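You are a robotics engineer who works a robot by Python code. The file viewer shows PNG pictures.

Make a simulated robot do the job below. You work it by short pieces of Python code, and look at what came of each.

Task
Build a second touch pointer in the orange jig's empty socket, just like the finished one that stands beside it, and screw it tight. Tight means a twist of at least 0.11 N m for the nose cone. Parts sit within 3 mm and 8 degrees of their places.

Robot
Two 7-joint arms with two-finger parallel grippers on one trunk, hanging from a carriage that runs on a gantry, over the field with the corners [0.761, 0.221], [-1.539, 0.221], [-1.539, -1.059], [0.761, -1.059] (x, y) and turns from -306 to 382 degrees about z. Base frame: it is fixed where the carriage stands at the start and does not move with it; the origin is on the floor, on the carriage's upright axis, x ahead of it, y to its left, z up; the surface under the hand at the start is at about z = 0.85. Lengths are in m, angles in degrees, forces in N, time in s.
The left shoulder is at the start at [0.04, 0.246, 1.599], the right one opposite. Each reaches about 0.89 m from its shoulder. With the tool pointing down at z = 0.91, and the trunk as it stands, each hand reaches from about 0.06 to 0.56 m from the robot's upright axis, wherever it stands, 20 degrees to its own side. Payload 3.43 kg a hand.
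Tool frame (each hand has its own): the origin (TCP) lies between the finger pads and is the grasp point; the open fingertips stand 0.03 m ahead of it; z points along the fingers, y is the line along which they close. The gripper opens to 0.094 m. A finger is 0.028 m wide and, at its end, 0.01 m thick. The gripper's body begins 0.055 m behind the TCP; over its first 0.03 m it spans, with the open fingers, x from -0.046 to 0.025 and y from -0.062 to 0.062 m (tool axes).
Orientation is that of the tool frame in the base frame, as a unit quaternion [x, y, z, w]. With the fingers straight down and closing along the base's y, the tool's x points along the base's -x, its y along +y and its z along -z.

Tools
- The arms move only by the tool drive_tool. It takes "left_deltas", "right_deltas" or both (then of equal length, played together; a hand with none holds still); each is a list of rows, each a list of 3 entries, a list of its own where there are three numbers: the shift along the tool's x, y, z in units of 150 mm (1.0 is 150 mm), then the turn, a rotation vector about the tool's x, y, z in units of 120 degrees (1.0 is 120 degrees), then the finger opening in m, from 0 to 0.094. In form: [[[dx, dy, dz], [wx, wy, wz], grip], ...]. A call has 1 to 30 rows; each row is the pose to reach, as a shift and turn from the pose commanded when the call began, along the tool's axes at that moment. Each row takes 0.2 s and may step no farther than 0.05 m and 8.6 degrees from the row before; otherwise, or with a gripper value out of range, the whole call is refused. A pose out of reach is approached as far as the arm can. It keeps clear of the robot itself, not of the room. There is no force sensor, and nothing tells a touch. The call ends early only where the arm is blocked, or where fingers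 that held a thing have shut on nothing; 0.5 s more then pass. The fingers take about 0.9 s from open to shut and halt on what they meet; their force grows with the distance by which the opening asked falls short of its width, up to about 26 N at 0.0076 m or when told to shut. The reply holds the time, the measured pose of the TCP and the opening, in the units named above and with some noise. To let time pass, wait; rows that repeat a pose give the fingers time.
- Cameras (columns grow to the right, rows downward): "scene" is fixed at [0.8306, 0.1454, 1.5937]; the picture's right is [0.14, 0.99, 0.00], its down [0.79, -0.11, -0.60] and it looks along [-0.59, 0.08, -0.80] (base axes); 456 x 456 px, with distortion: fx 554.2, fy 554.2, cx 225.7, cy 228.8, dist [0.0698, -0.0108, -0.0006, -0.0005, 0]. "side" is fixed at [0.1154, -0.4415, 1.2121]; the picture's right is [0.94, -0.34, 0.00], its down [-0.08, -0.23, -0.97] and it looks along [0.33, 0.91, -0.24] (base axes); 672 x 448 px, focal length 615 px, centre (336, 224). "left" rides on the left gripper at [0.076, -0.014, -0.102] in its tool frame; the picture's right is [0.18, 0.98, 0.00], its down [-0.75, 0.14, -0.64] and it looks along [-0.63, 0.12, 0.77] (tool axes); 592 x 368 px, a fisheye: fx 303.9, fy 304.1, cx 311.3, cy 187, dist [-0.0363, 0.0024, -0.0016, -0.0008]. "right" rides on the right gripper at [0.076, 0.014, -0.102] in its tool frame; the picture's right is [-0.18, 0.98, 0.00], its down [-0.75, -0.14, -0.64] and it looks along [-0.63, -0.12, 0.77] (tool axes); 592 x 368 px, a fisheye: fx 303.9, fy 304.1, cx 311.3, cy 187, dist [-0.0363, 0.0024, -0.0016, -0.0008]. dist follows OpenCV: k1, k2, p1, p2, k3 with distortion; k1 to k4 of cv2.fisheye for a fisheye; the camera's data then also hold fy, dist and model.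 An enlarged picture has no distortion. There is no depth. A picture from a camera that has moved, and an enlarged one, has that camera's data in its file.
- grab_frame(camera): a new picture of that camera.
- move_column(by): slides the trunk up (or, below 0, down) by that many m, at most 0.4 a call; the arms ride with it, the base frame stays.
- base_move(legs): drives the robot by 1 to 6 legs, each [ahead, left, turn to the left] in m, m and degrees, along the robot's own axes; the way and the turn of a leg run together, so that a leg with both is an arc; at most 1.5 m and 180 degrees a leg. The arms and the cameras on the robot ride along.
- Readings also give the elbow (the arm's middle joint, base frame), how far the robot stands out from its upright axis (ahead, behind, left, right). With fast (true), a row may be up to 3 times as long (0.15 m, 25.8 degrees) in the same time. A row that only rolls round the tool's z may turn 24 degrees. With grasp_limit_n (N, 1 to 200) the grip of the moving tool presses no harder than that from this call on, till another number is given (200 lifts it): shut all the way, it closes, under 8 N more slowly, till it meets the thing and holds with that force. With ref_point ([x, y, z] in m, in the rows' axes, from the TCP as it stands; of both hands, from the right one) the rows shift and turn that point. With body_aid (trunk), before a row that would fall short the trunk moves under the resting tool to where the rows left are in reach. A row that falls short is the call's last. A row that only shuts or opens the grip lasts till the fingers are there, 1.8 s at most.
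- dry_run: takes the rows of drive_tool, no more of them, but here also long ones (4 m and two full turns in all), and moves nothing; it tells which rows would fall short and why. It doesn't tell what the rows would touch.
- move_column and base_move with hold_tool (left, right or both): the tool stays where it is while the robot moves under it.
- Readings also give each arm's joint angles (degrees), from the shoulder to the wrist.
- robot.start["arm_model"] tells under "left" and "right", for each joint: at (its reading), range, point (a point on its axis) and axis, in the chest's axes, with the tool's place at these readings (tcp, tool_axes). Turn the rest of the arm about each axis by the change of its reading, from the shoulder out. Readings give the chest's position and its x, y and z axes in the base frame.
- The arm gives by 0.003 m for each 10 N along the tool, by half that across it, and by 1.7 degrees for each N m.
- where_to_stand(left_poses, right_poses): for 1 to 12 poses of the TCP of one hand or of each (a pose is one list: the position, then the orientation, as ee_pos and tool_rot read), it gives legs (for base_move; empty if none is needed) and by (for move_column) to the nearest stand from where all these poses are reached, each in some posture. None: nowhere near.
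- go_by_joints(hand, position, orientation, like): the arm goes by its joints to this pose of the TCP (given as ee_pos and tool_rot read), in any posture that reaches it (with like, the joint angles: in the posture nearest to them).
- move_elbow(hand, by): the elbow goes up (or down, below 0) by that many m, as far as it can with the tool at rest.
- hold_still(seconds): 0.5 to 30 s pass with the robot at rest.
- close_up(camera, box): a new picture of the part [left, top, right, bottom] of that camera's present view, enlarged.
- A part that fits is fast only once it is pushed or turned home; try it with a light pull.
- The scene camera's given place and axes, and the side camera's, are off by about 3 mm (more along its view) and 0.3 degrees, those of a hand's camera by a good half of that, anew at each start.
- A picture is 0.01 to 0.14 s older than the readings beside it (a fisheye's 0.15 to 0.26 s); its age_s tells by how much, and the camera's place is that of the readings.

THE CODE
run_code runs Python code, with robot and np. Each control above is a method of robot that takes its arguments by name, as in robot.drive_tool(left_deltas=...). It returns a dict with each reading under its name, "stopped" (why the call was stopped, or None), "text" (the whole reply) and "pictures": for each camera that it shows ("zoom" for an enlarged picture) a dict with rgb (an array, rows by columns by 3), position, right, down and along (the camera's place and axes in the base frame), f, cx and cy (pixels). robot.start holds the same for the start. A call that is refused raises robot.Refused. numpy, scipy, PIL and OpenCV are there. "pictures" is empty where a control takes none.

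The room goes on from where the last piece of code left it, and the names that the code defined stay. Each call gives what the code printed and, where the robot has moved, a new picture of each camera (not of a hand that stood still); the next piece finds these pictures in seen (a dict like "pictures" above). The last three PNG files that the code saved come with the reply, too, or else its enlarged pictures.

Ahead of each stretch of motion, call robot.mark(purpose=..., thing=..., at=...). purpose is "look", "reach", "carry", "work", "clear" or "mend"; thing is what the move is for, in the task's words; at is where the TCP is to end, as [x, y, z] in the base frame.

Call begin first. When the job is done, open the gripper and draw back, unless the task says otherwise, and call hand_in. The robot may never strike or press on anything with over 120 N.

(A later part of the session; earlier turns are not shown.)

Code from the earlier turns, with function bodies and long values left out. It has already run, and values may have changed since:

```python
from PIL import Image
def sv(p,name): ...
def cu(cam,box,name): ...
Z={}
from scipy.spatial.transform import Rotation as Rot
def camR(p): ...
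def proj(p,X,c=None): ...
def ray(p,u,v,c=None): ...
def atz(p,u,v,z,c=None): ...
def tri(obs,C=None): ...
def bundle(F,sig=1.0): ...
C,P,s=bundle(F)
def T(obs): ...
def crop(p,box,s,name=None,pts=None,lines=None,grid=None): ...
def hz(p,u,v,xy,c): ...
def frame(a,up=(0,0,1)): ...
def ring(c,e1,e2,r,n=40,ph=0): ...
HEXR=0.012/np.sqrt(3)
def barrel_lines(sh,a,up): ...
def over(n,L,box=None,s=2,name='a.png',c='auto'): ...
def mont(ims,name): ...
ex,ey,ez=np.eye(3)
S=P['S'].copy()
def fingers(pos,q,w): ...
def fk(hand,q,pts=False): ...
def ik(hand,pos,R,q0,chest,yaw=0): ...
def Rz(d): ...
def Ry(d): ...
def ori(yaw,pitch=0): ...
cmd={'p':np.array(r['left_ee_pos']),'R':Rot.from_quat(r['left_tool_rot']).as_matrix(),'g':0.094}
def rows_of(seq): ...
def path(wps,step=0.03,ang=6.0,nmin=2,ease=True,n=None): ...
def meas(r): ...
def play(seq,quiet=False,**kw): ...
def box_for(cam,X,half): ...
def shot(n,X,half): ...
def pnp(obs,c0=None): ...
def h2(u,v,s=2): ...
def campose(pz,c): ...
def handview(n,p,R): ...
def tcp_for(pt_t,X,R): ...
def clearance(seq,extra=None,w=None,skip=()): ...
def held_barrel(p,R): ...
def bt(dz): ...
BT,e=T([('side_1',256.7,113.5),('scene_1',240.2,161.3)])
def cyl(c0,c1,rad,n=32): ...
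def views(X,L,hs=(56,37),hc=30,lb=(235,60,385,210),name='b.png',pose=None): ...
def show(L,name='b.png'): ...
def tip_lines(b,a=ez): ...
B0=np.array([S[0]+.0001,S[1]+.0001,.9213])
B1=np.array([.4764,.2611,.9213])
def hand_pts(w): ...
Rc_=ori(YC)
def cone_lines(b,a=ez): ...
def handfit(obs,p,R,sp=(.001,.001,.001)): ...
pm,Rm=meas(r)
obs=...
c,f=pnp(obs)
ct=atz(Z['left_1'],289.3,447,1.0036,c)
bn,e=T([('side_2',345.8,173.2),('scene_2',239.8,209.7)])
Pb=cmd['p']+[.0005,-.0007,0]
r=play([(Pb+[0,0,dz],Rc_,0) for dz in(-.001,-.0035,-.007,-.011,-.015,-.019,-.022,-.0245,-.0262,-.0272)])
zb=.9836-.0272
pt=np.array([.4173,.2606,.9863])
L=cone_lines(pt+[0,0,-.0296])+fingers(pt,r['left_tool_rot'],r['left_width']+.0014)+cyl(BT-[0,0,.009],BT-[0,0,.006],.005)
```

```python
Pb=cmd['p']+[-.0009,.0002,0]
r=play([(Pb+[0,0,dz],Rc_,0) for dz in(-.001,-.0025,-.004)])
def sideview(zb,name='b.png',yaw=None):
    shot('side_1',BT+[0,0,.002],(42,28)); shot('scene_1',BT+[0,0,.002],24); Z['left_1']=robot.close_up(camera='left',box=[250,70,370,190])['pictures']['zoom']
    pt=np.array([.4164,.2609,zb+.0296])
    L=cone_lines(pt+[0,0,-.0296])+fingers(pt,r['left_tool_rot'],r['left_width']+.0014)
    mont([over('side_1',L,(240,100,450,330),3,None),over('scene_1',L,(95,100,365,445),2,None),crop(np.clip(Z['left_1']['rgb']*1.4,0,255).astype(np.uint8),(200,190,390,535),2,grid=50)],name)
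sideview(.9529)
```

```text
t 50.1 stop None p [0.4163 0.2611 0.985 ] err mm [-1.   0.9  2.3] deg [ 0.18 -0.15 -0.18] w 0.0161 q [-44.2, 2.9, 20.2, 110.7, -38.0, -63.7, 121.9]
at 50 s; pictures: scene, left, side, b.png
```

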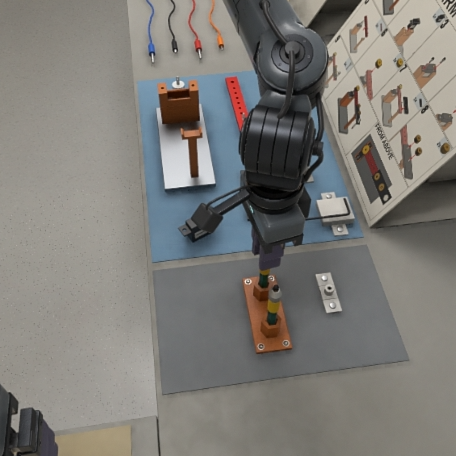

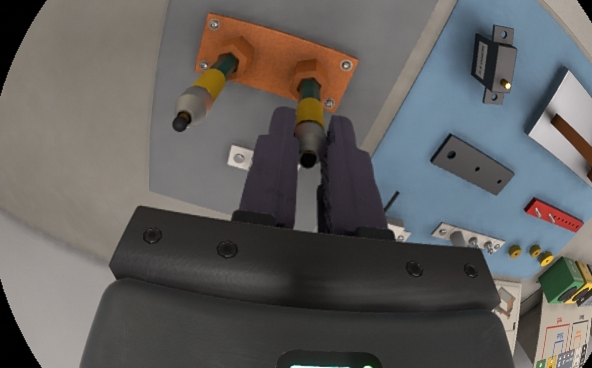

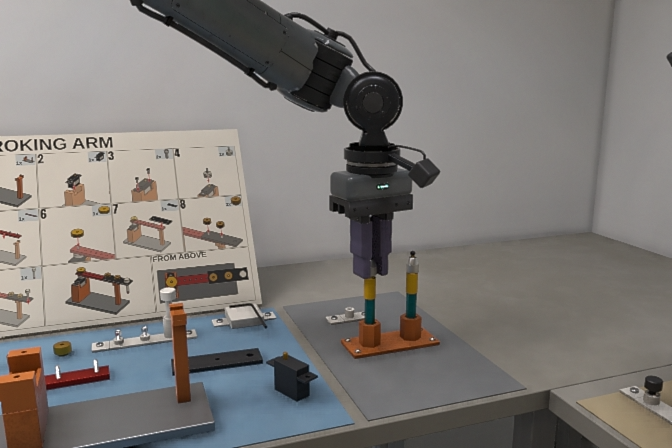

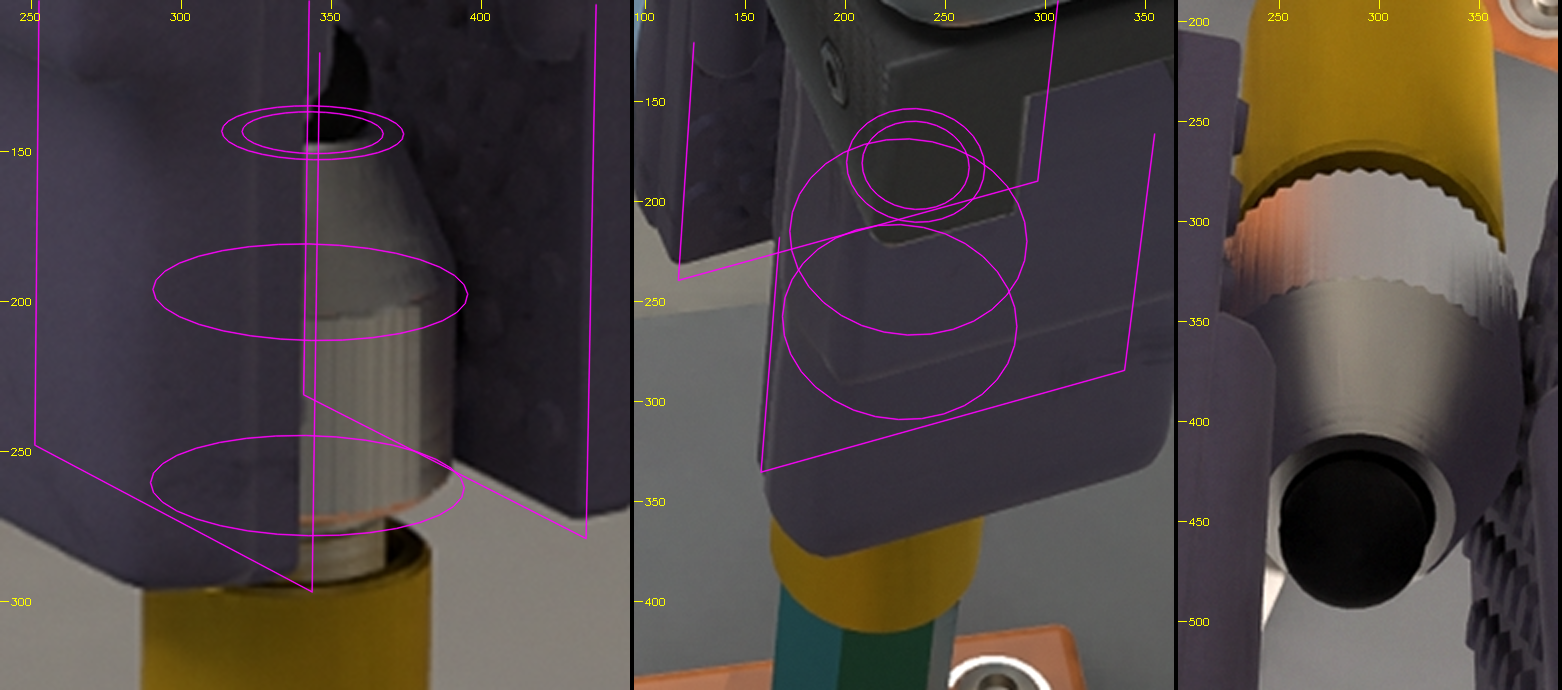

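```python
def turnseq(y0,y1,dz=0.,g=0.,stp=22,dp=(0,0,0)):
    n=int(np.ceil(abs(y1-y0)/stp))+1
    w=np.ones(n); w[0]=w[-1]=.5; t=np.cumsum(w)/w.sum()
    return [(cmd['p']+(np.array(dp)+[0,0,dz])*k,ori(y0+(y1-y0)*k),g) for k in t]
def rows_turn(seq,y0,yaws):
    return [[(cmd['R'].T@(p-cmd['p'])/0.15).tolist(),[0,0,-(y-y0)/120],float(g)] for (p,R,g),y in zip(seq,yaws)]
def rows_of(seq):
    o=[];prev=np.zeros(3)
    for p,R,g in seq:
        v=np.degrees(Rot.from_matrix(cmd['R'].T@R).as_rotvec()); n=np.linalg.norm(v)
        if n>1e-6: v=min([v+k*360*v/n for k in(-2,-1,0,1)],key=lambda a:np.linalg.norm(a-prev))
        prev=v; o.append([(cmd['R'].T@(p-cmd['p'])/0.15).round(7).tolist(),(v/120).round(7).tolist(),float(g)])
    return o
seq=turnseq(100,-230,-.001)
print([round(x[1][2]*120) for x in rows_of(seq)])
print(robot.dry_run(left_deltas=rows_of(seq))['text'])
```

```text
[11, 33, 55, 77, 99, 121, 143, 165, 187, 209, 231, 253, 275, 297, 319, 330]
every row is in reach
at 50 s; pictures: scene, side
```

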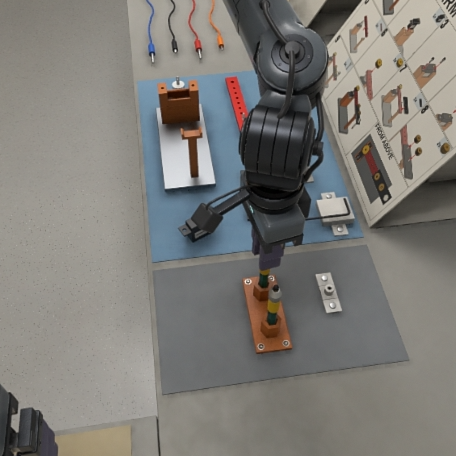

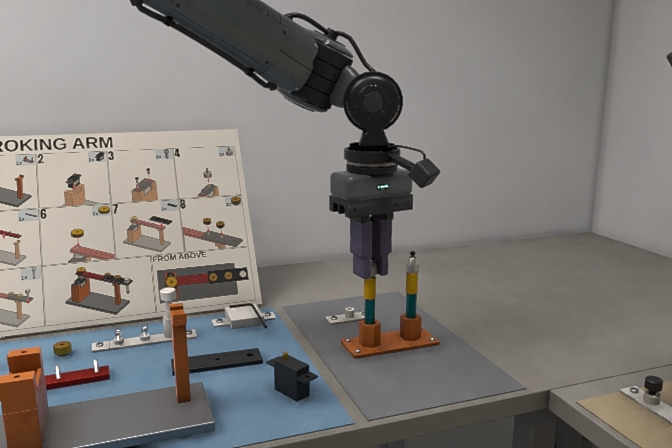

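```python
robot.mark(purpose='work',thing='nose cone, screwed onto the barrel',at=[.4164,.2609,.980])
seq=turnseq(100,-170,-.0015,dp=(.0003,0,0))
try:
    r=play(seq)
    sideview(.9529)
except robot.Refused as e:
    print('refused',e)
```

```text
t 53.3 stop None p [0.4169 0.2608 0.985 ] err mm [-0.7  0.6  3.8] deg [0.  0.  0.1] w 0.0161 q [-16.6, 66.1, -51.0, 111.2, -26.5, -42.4, -77.1]
at 53 s; pictures: scene, left, side, b.png
```

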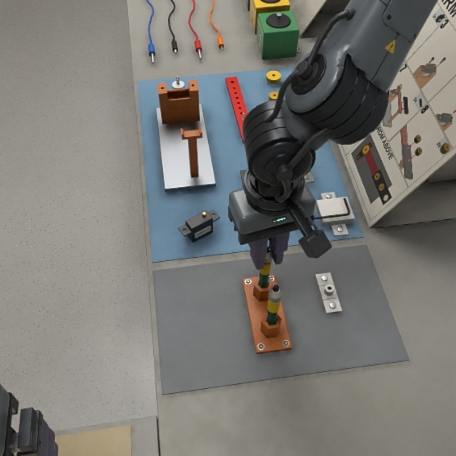

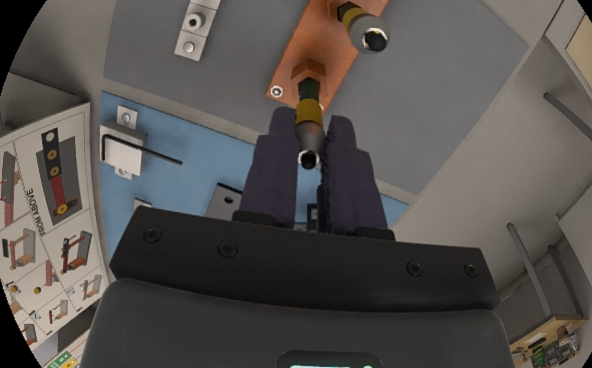

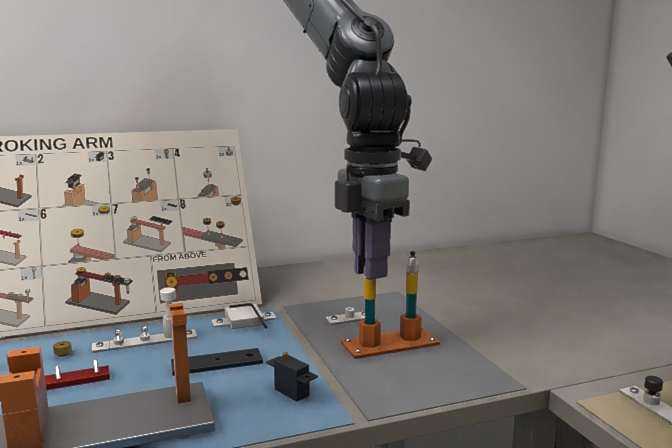

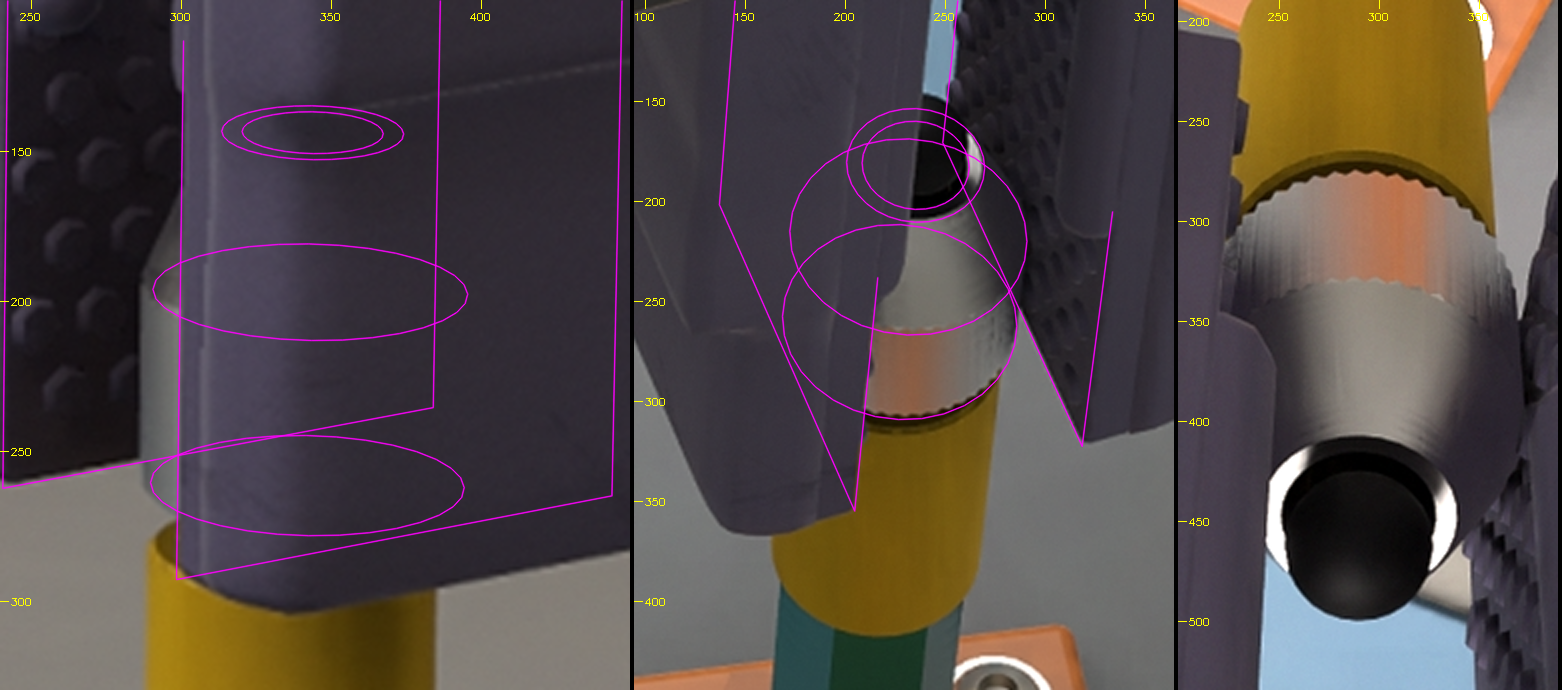

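```python
print(r['left_elbow'],r['stands out'])
seq=turnseq(-170,-255,0)
dr=robot.dry_run(left_deltas=rows_of(seq))['text']; print(dr)
assert 'every row' in dr
r=play(seq); print(r['left_elbow'],r['stands out'])
sideview(.9526)
```

```text
[0.3005, 0.466, 1.4379] [0.444, 0.094, 0.626, 0.309]
every row is in reach
t 54.7 stop None p [0.4164 0.2606 0.9848] err mm [-1.2  0.4  3.6] deg [ 0.02 -0.16  0.21] w 0.0163 q [-4.5, 68.7, -66.2, 111.4, -23.4, -41.3, -157.7]
[0.3278, 0.4696, 1.4486] [0.444, 0.094, 0.628, 0.31]
at 55 s; pictures: scene, left, side, b.png
```

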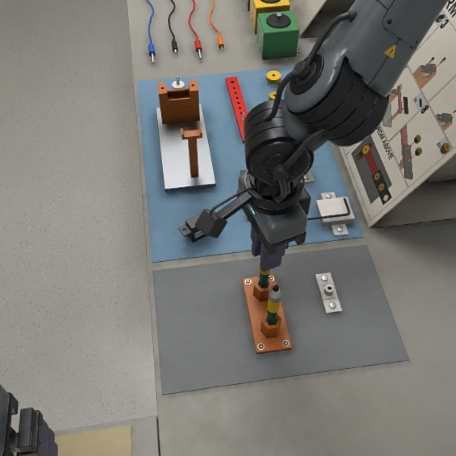

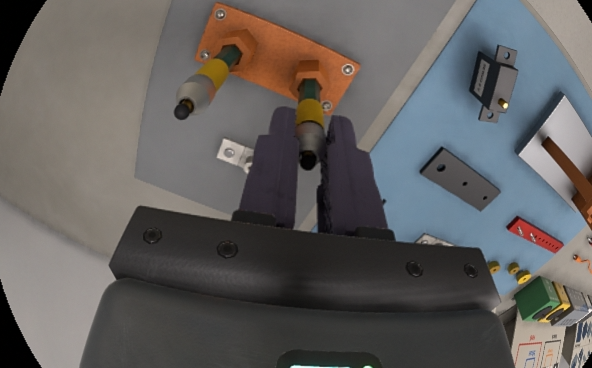

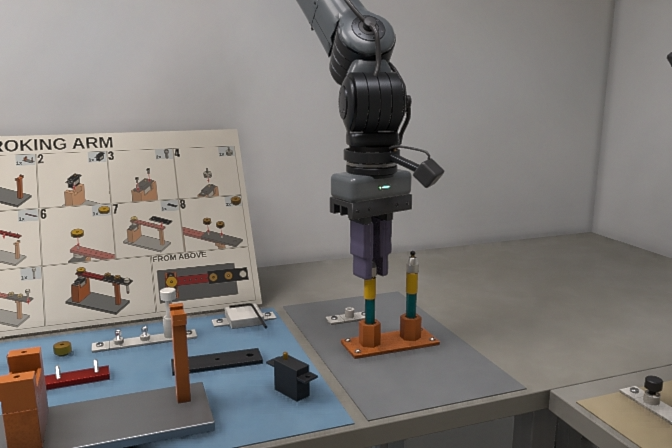

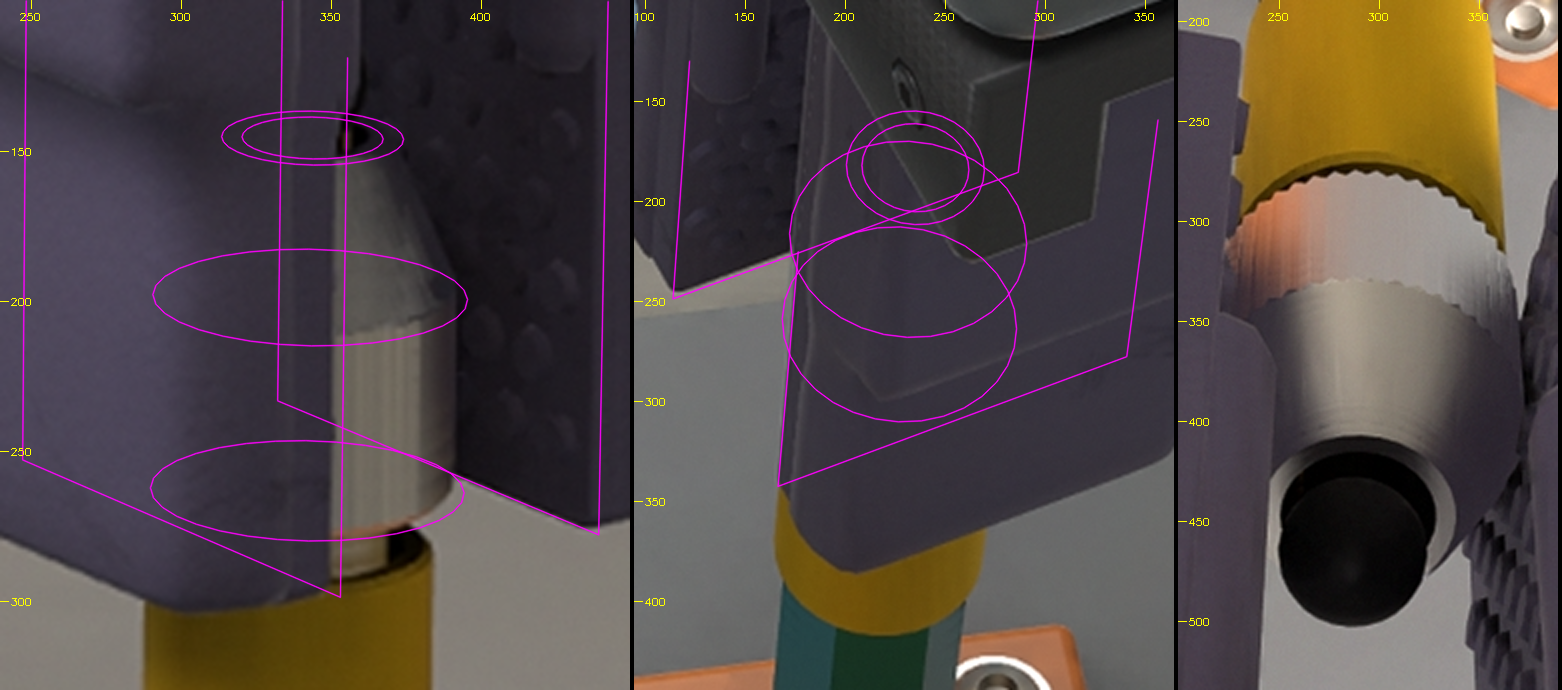

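```python
def rewind(z):
    global r
    robot.mark(purpose='reach',thing='nose cone, new grip for the next turn',at=[.4164,.2609,z])
    r=play([(cmd['p'],cmd['R'],.026)],quiet=True)
    seq=turnseq(-255,105,z-cmd['p'][2],g=.026,stp=23.5,dp=(.4178-cmd['p'][0],0,0))
    dr=robot.dry_run(left_deltas=rows_of(seq))['text']; assert 'every row' in dr,dr
    r=play(seq)
rewind(.9842)
sideview(.9530)
```

```text
t 59.3 stop None p [0.4159 0.2595 0.984 ] err mm [-1.9 -0.7 -0.2] deg [-0.23 -0.11 -0.05] w 0.0262 q [-43.8, 3.0, 20.6, 110.4, -39.3, -63.6, 128.0]
at 59 s; pictures: scene, left, side, b.png
```

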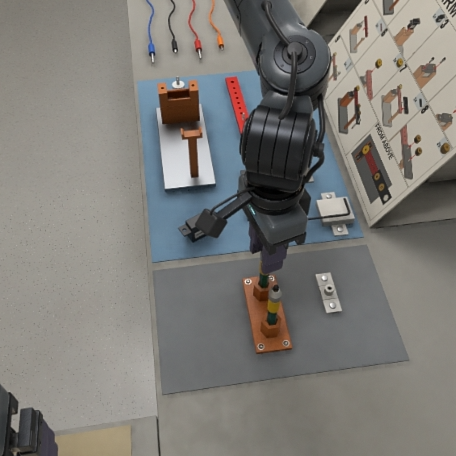

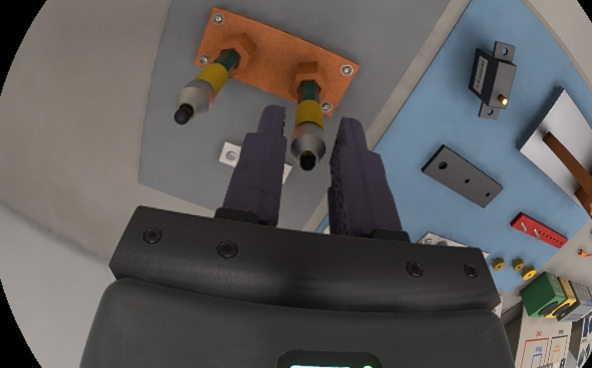

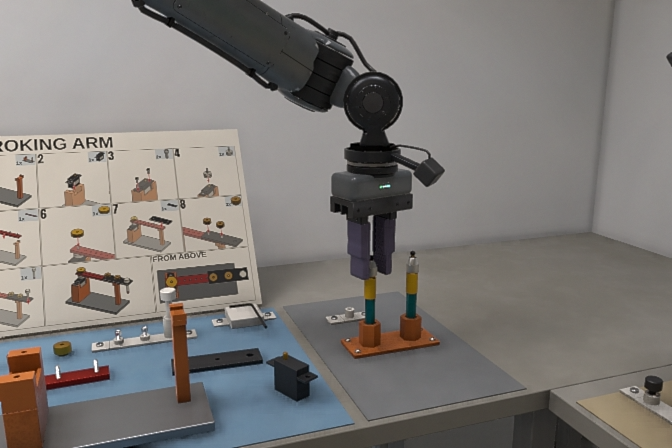

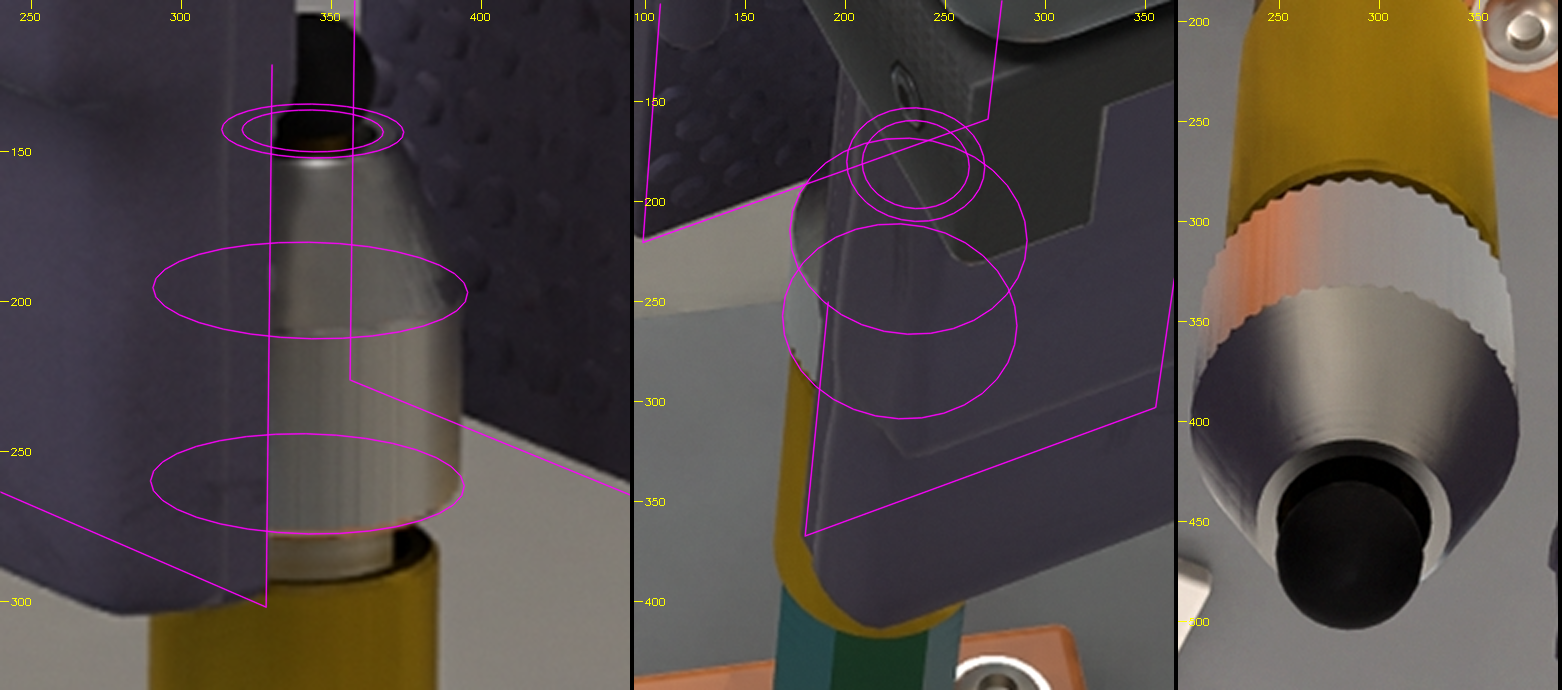

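```python
def stroke(y1=-255,dz=-.0014):
    global r
    robot.mark(purpose='work',thing='nose cone, screwed onto the barrel',at=[.4164,.2609,float(cmd['p'][2]+dz)])
    seq=[(cmd['p'].copy(),cmd['R'],0.)]+turnseq(105,y1,dz,stp=23.5)
    r=play(seq)
stroke()
sideview(.9519)
```

```text
t 64.0 stop None p [0.4166 0.2601 0.9839] err mm [-1.2 -0.1  1.1] deg [-0.02  0.16 -0.3 ] w 0.0161 q [-3.8, 68.7, -66.7, 111.2, -24.1, -41.0, -157.7]
at 64 s; pictures: scene, left, side, b.png
```

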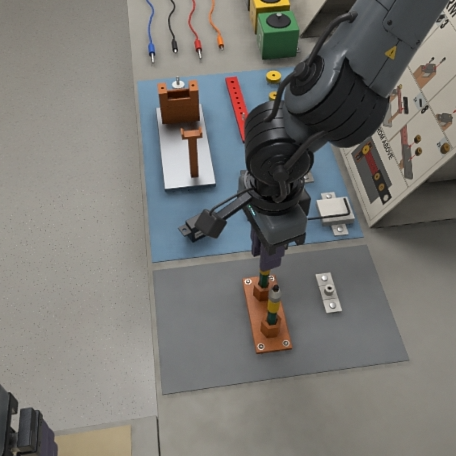

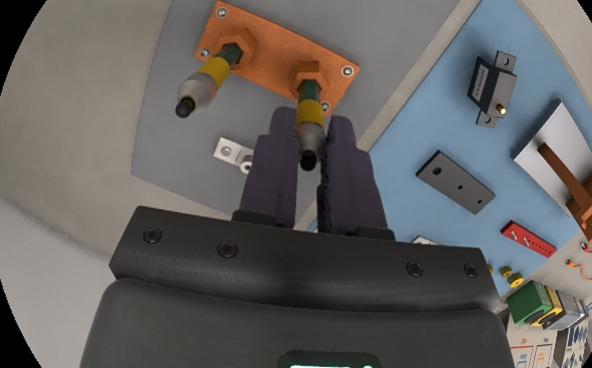

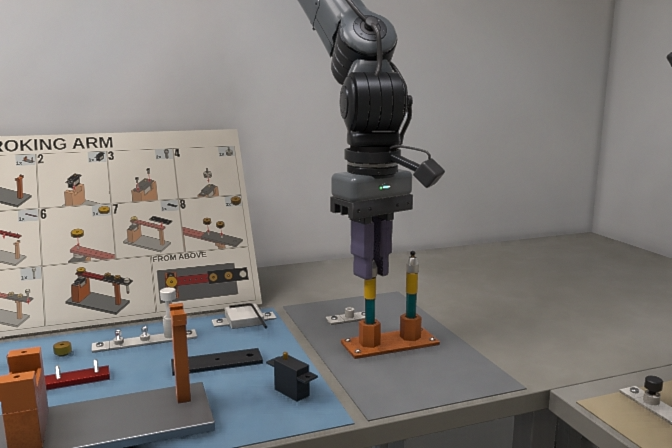

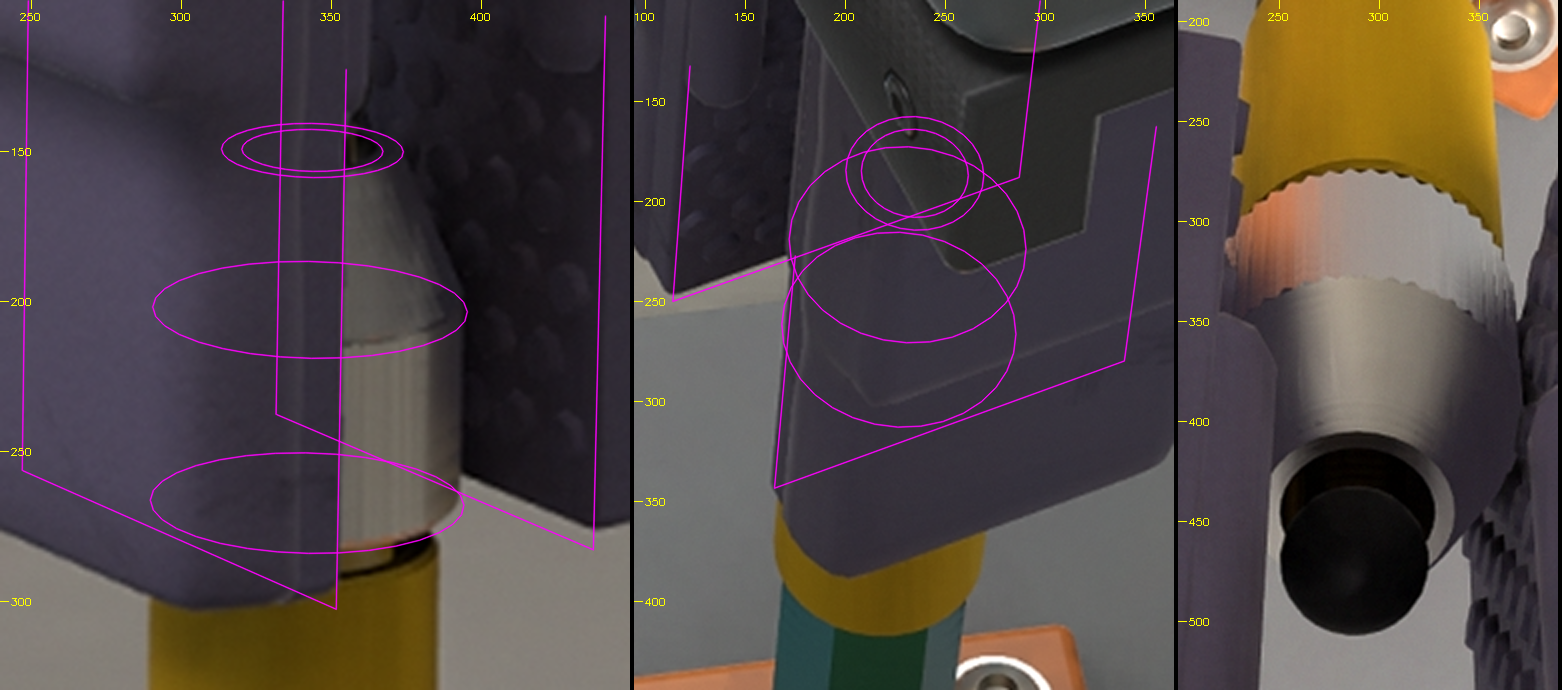

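```python
rewind(.9840)
sideview(.9519,'a.png')
stroke(dz=-.0023)
sideview(.9509)
```

```text
t 68.9 stop None p [0.4167 0.2595 0.9846] err mm [-1.1 -0.7  0.6] deg [-0.02  0.16 -0.05] w 0.0259 q [-44.2, 5.2, 19.0, 110.3, -39.6, -63.2, 131.0]
t 73.3 stop None p [0.4161 0.261  0.9843] err mm [-1.7  0.8  2.6] deg [ 0.23  0.11 -0.21] w 0.0158 q [-3.0, 68.7, -67.8, 111.2, -23.7, -41.1, -157.5]
at 73 s; pictures: scene, side, a.png, b.png
```

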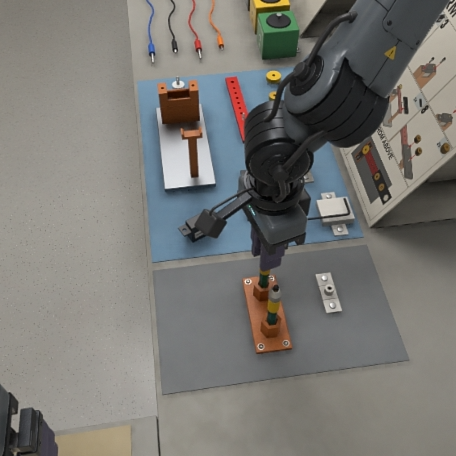

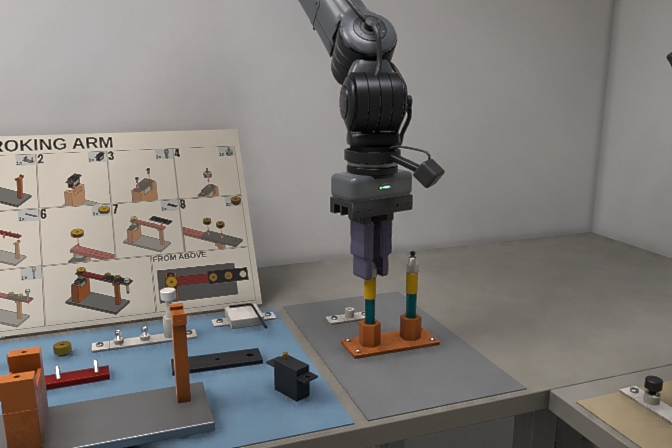

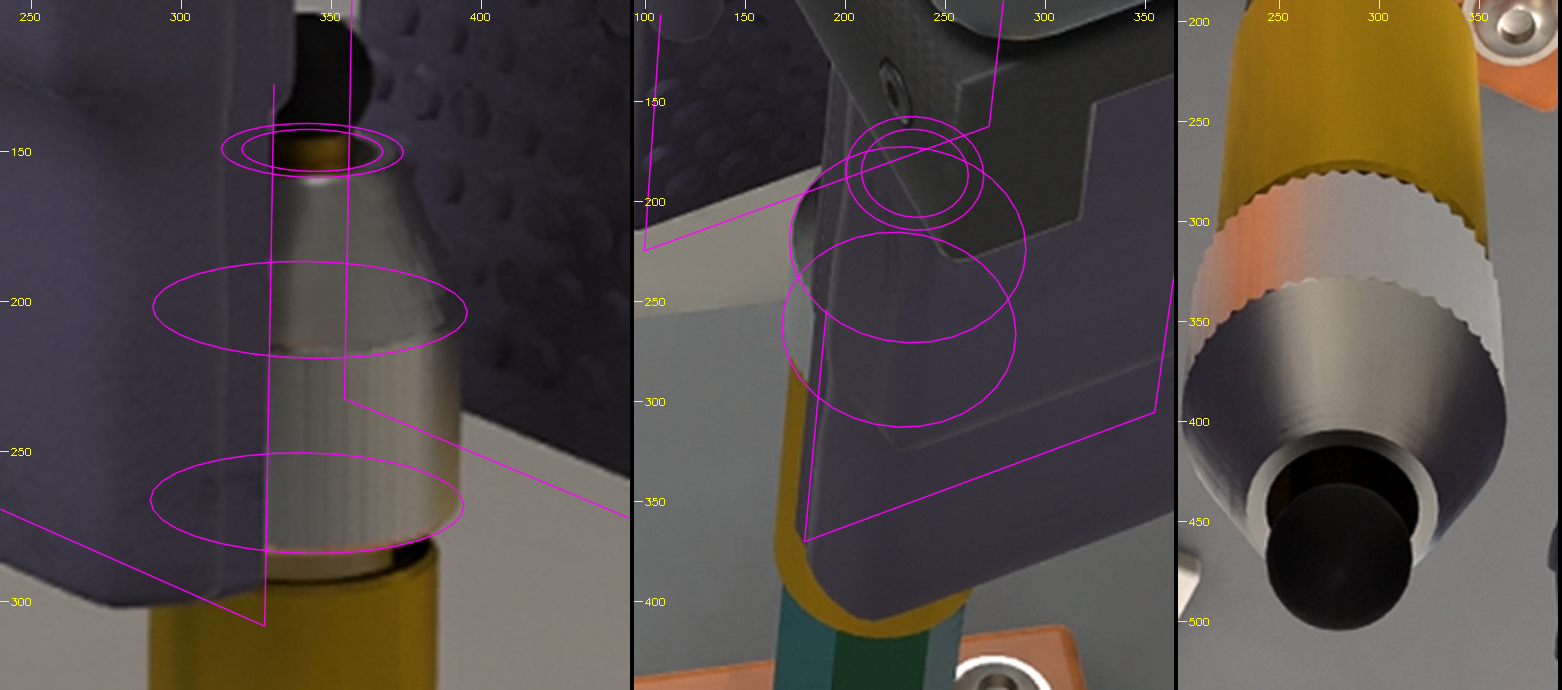

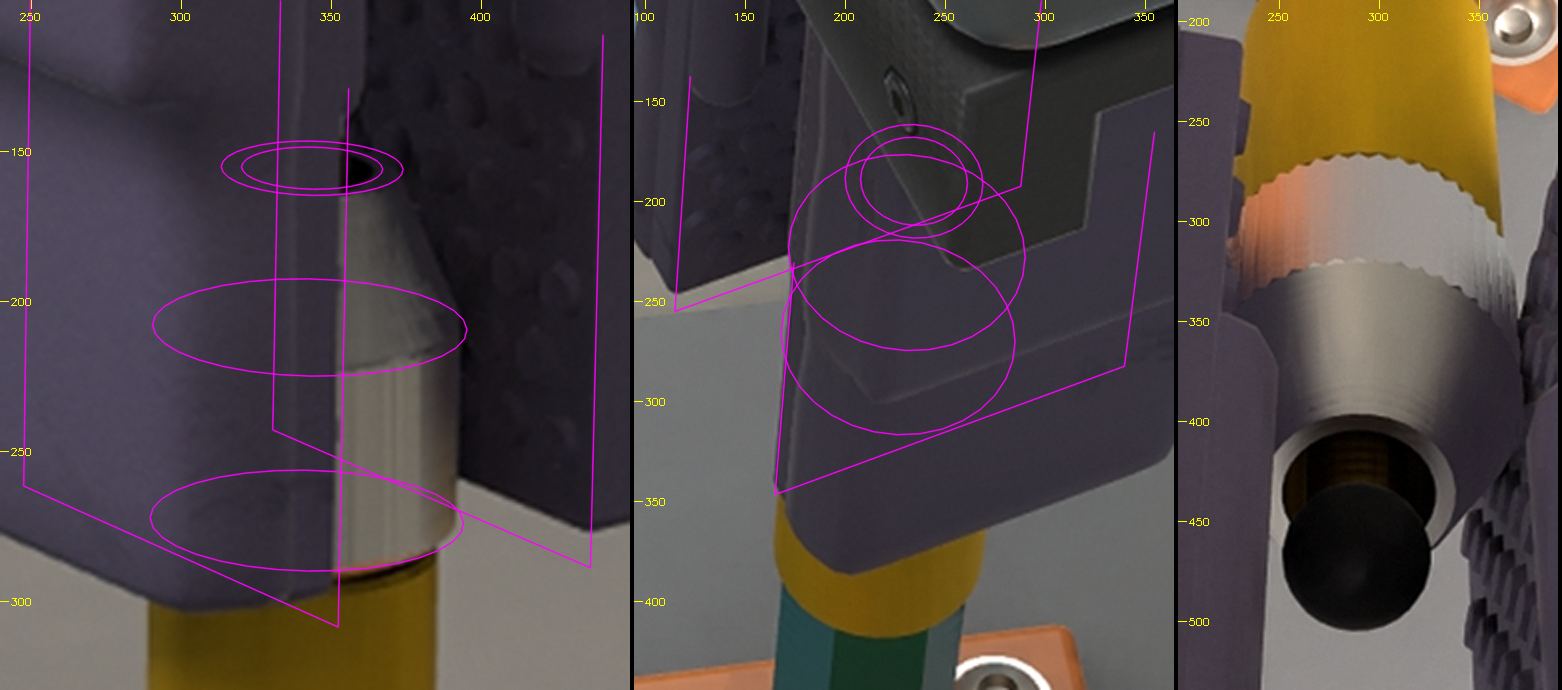

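```python
shot('side_4',[.4764,.2611,.9617],(42,28))
L=cone_lines(np.array([.4765,.2611,.9501]))+cyl(B1,B1+[0,0,.0282],.0078)
L2=cone_lines(np.array([.4162,.2609,.9509]))+cyl(B0,B0+[0,0,.0282],.0078)
mont([over('side_4',L,(280,100,410,310),4,None),over('side_1',L2,(280,100,410,310),4,None)],'a.png')
```

```text
at 73 s; pictures: a.png
```

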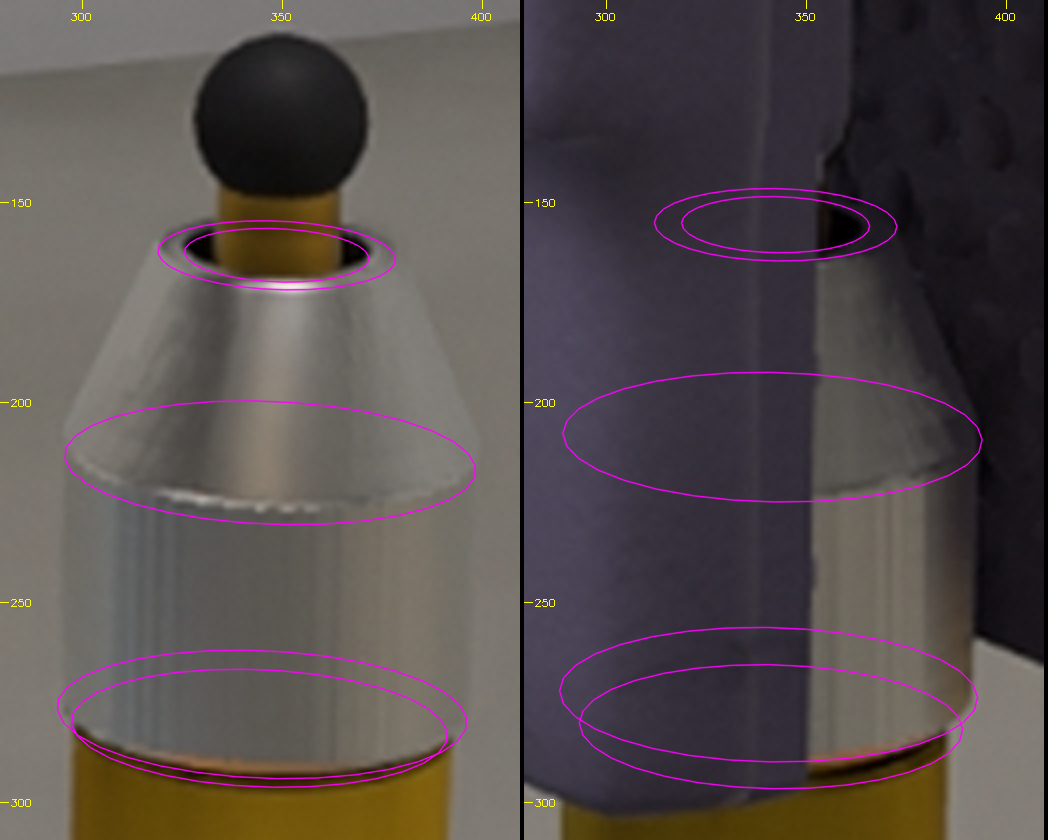

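```python
rewind(.9828)
def knurl():
    return robot.close_up(camera='left',box=[280,105,340,165])['pictures']['zoom']
robot.mark(purpose='work',thing='nose cone, screwed tight',at=[.4164,.2609,.9812])
r=play([(cmd['p'].copy(),cmd['R'],0.)])
K=[knurl()]
p0=cmd['p'].copy()
ang=np.cumsum([11,22,22,22,22,22,20,16,12,10,9,9,9,8,4]); print(ang[-1])
r=play([(p0+[0,0,-.0017*a/ang[-1]],ori(105-a),0.) for a in ang])
yaw=105-ang[-1]
K.append(knurl())
def kn(K,name='a.png'): mont([crop(np.clip(k['rgb']*1.5,0,255).astype(np.uint8),(130,130,470,592),1,grid=50) for k in K],name)
kn(K)
sideview(.9504)
```

```text
t 78.0 stop None p [0.4176 0.2606 0.984 ] err mm [-0.2  0.4  1.2] deg [ 0.18 -0.14  0.27] w 0.0259 q [-44.6, 7.0, 17.6, 110.3, -39.2, -62.4, 133.0]
t 78.7 stop None p [0.4176 0.2605 0.984 ] err mm [-0.2  0.3  1.2] deg [ 0.18 -0.14  0.21] w 0.016 q [-44.6, 7.0, 17.6, 110.3, -39.1, -62.4, 132.9]
218
t 82.0 stop None p [0.4162 0.2607 0.9819] err mm [-1.6  0.5  0.8] deg [ 0.03  0.16 -0.  ] w 0.016 q [-23.2, 63.3, -41.8, 110.8, -29.0, -43.3, -23.3]
at 82 s; pictures: scene, left, side, a.png, b.png
```

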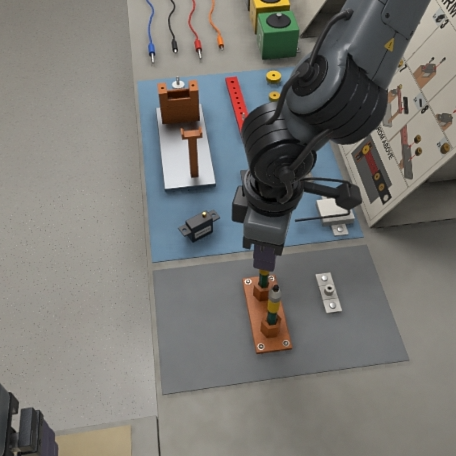

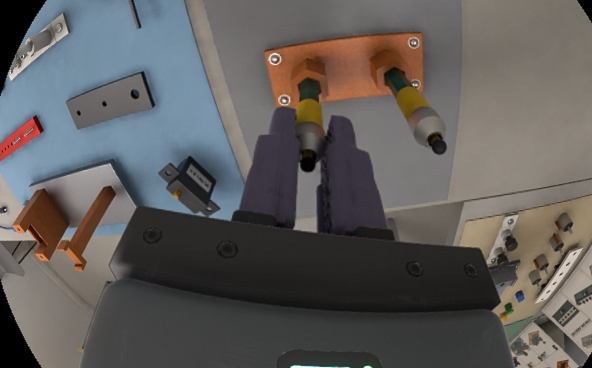

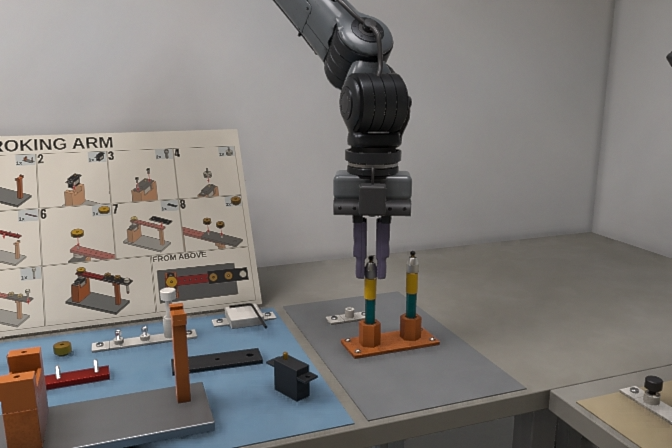

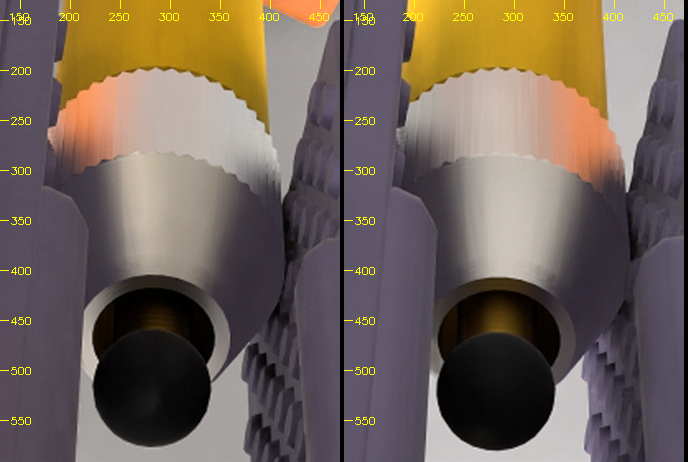

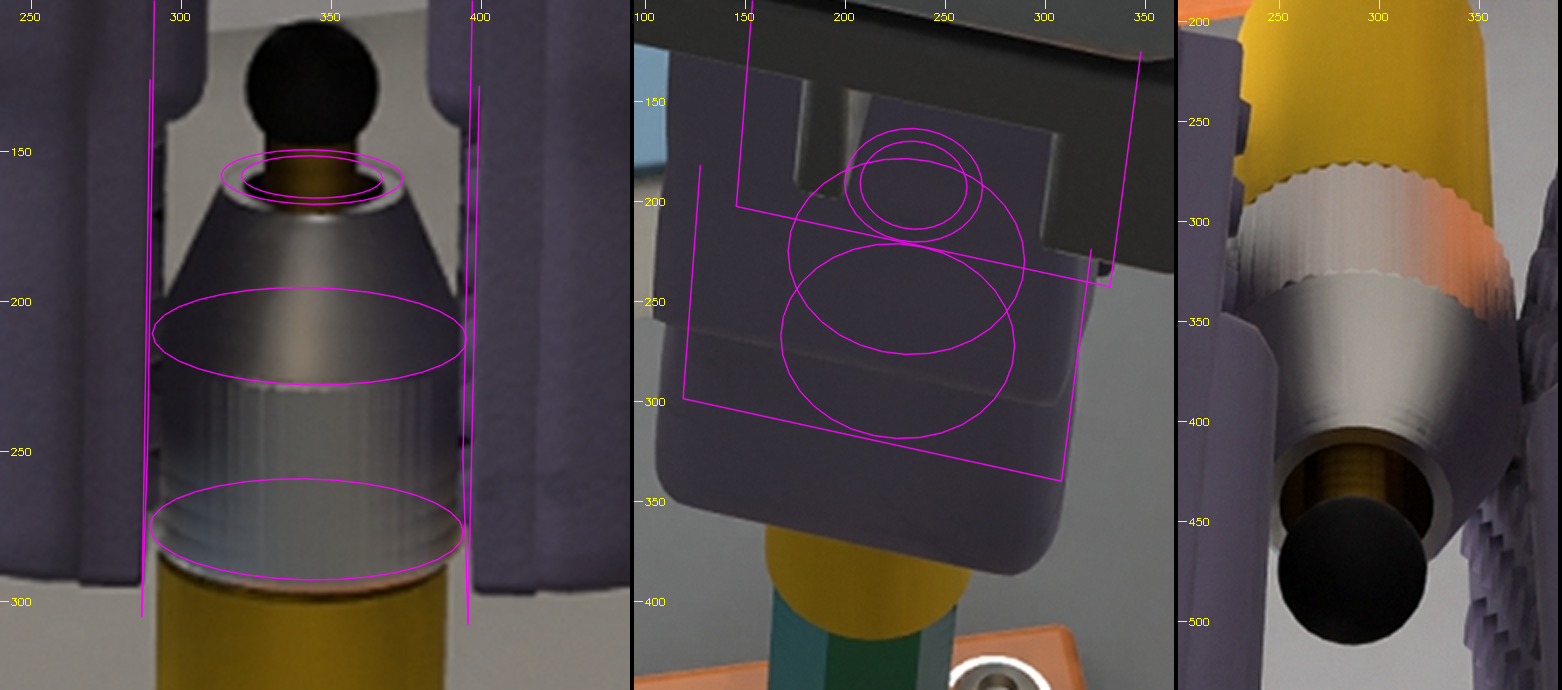

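```python
def edge(k):
    im=k['rgb'].astype(float); s=im[...,2]/(im[...,1]+1)
    xs=np.arange(215,385); ys=[]
    for x in xs:
        col=im[150:270,x,2]; c=s[150:270,x]; i=np.argmax(c>0.45); lo=np.median(col[max(0,i-12):i-5]); hi=np.median(col[i+4:i+9]); th=(lo+hi)/2
        j=i-6+np.argmax(col[i-6:i+6]>th); ys.append(150+j-1+(th-col[j-1])/(col[j]-col[j-1]+1e-9))
    return xs,np.array(ys)
def phase(k):
    xs,ys=edge(k); pf=np.polyfit(xs-300,ys,4); res=ys-np.polyval(pf,xs-300)
    im=k['rgb'].astype(float)
    xx=np.linspace(-40,40,801); x0=300+xx[np.argmin(np.polyval(pf,xx))]
    th=np.arcsin(np.clip((xs-x0)/117.,-1,1))
    best=max(range(30,60),key=lambda n:abs((res*np.exp(-1j*n*th)).sum()))
    z=(res*np.exp(-1j*40*th)).sum()
    return round(x0,1),best,round(np.degrees(np.angle(z))/40,2),round(abs(z)/len(xs)*2,2)
print([phase(k) for k in K])
Image.fromarray(np.vstack([crop(np.clip(k['rgb']*1.3,0,255).astype(np.uint8),(165,180,425,310),4,grid=20) for k in K])).save('a.png')
shot('scene_5',S+[0,0,.012],16); shot('side_5',S+[0,0,.012],(30,20))
Lh=[ring(S+[0,0,z],ey,ex,HEXR,6) for z in(0,.03)]; Lh+=[np.array([Lh[0][i],Lh[1][i]]) for i in range(6)]
mont([over('scene_5',Lh,(100,50,360,420),2,None),over('side_5',Lh,(200,50,470,420),2,None)],'b.png')
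```

```text
[(np.float64(285.3), 45, np.float64(0.38), np.float64(0.33)), (np.float64(286.6), 45, np.float64(2.35), np.float64(0.29))]
at 82 s; pictures: a.png, b.png
```

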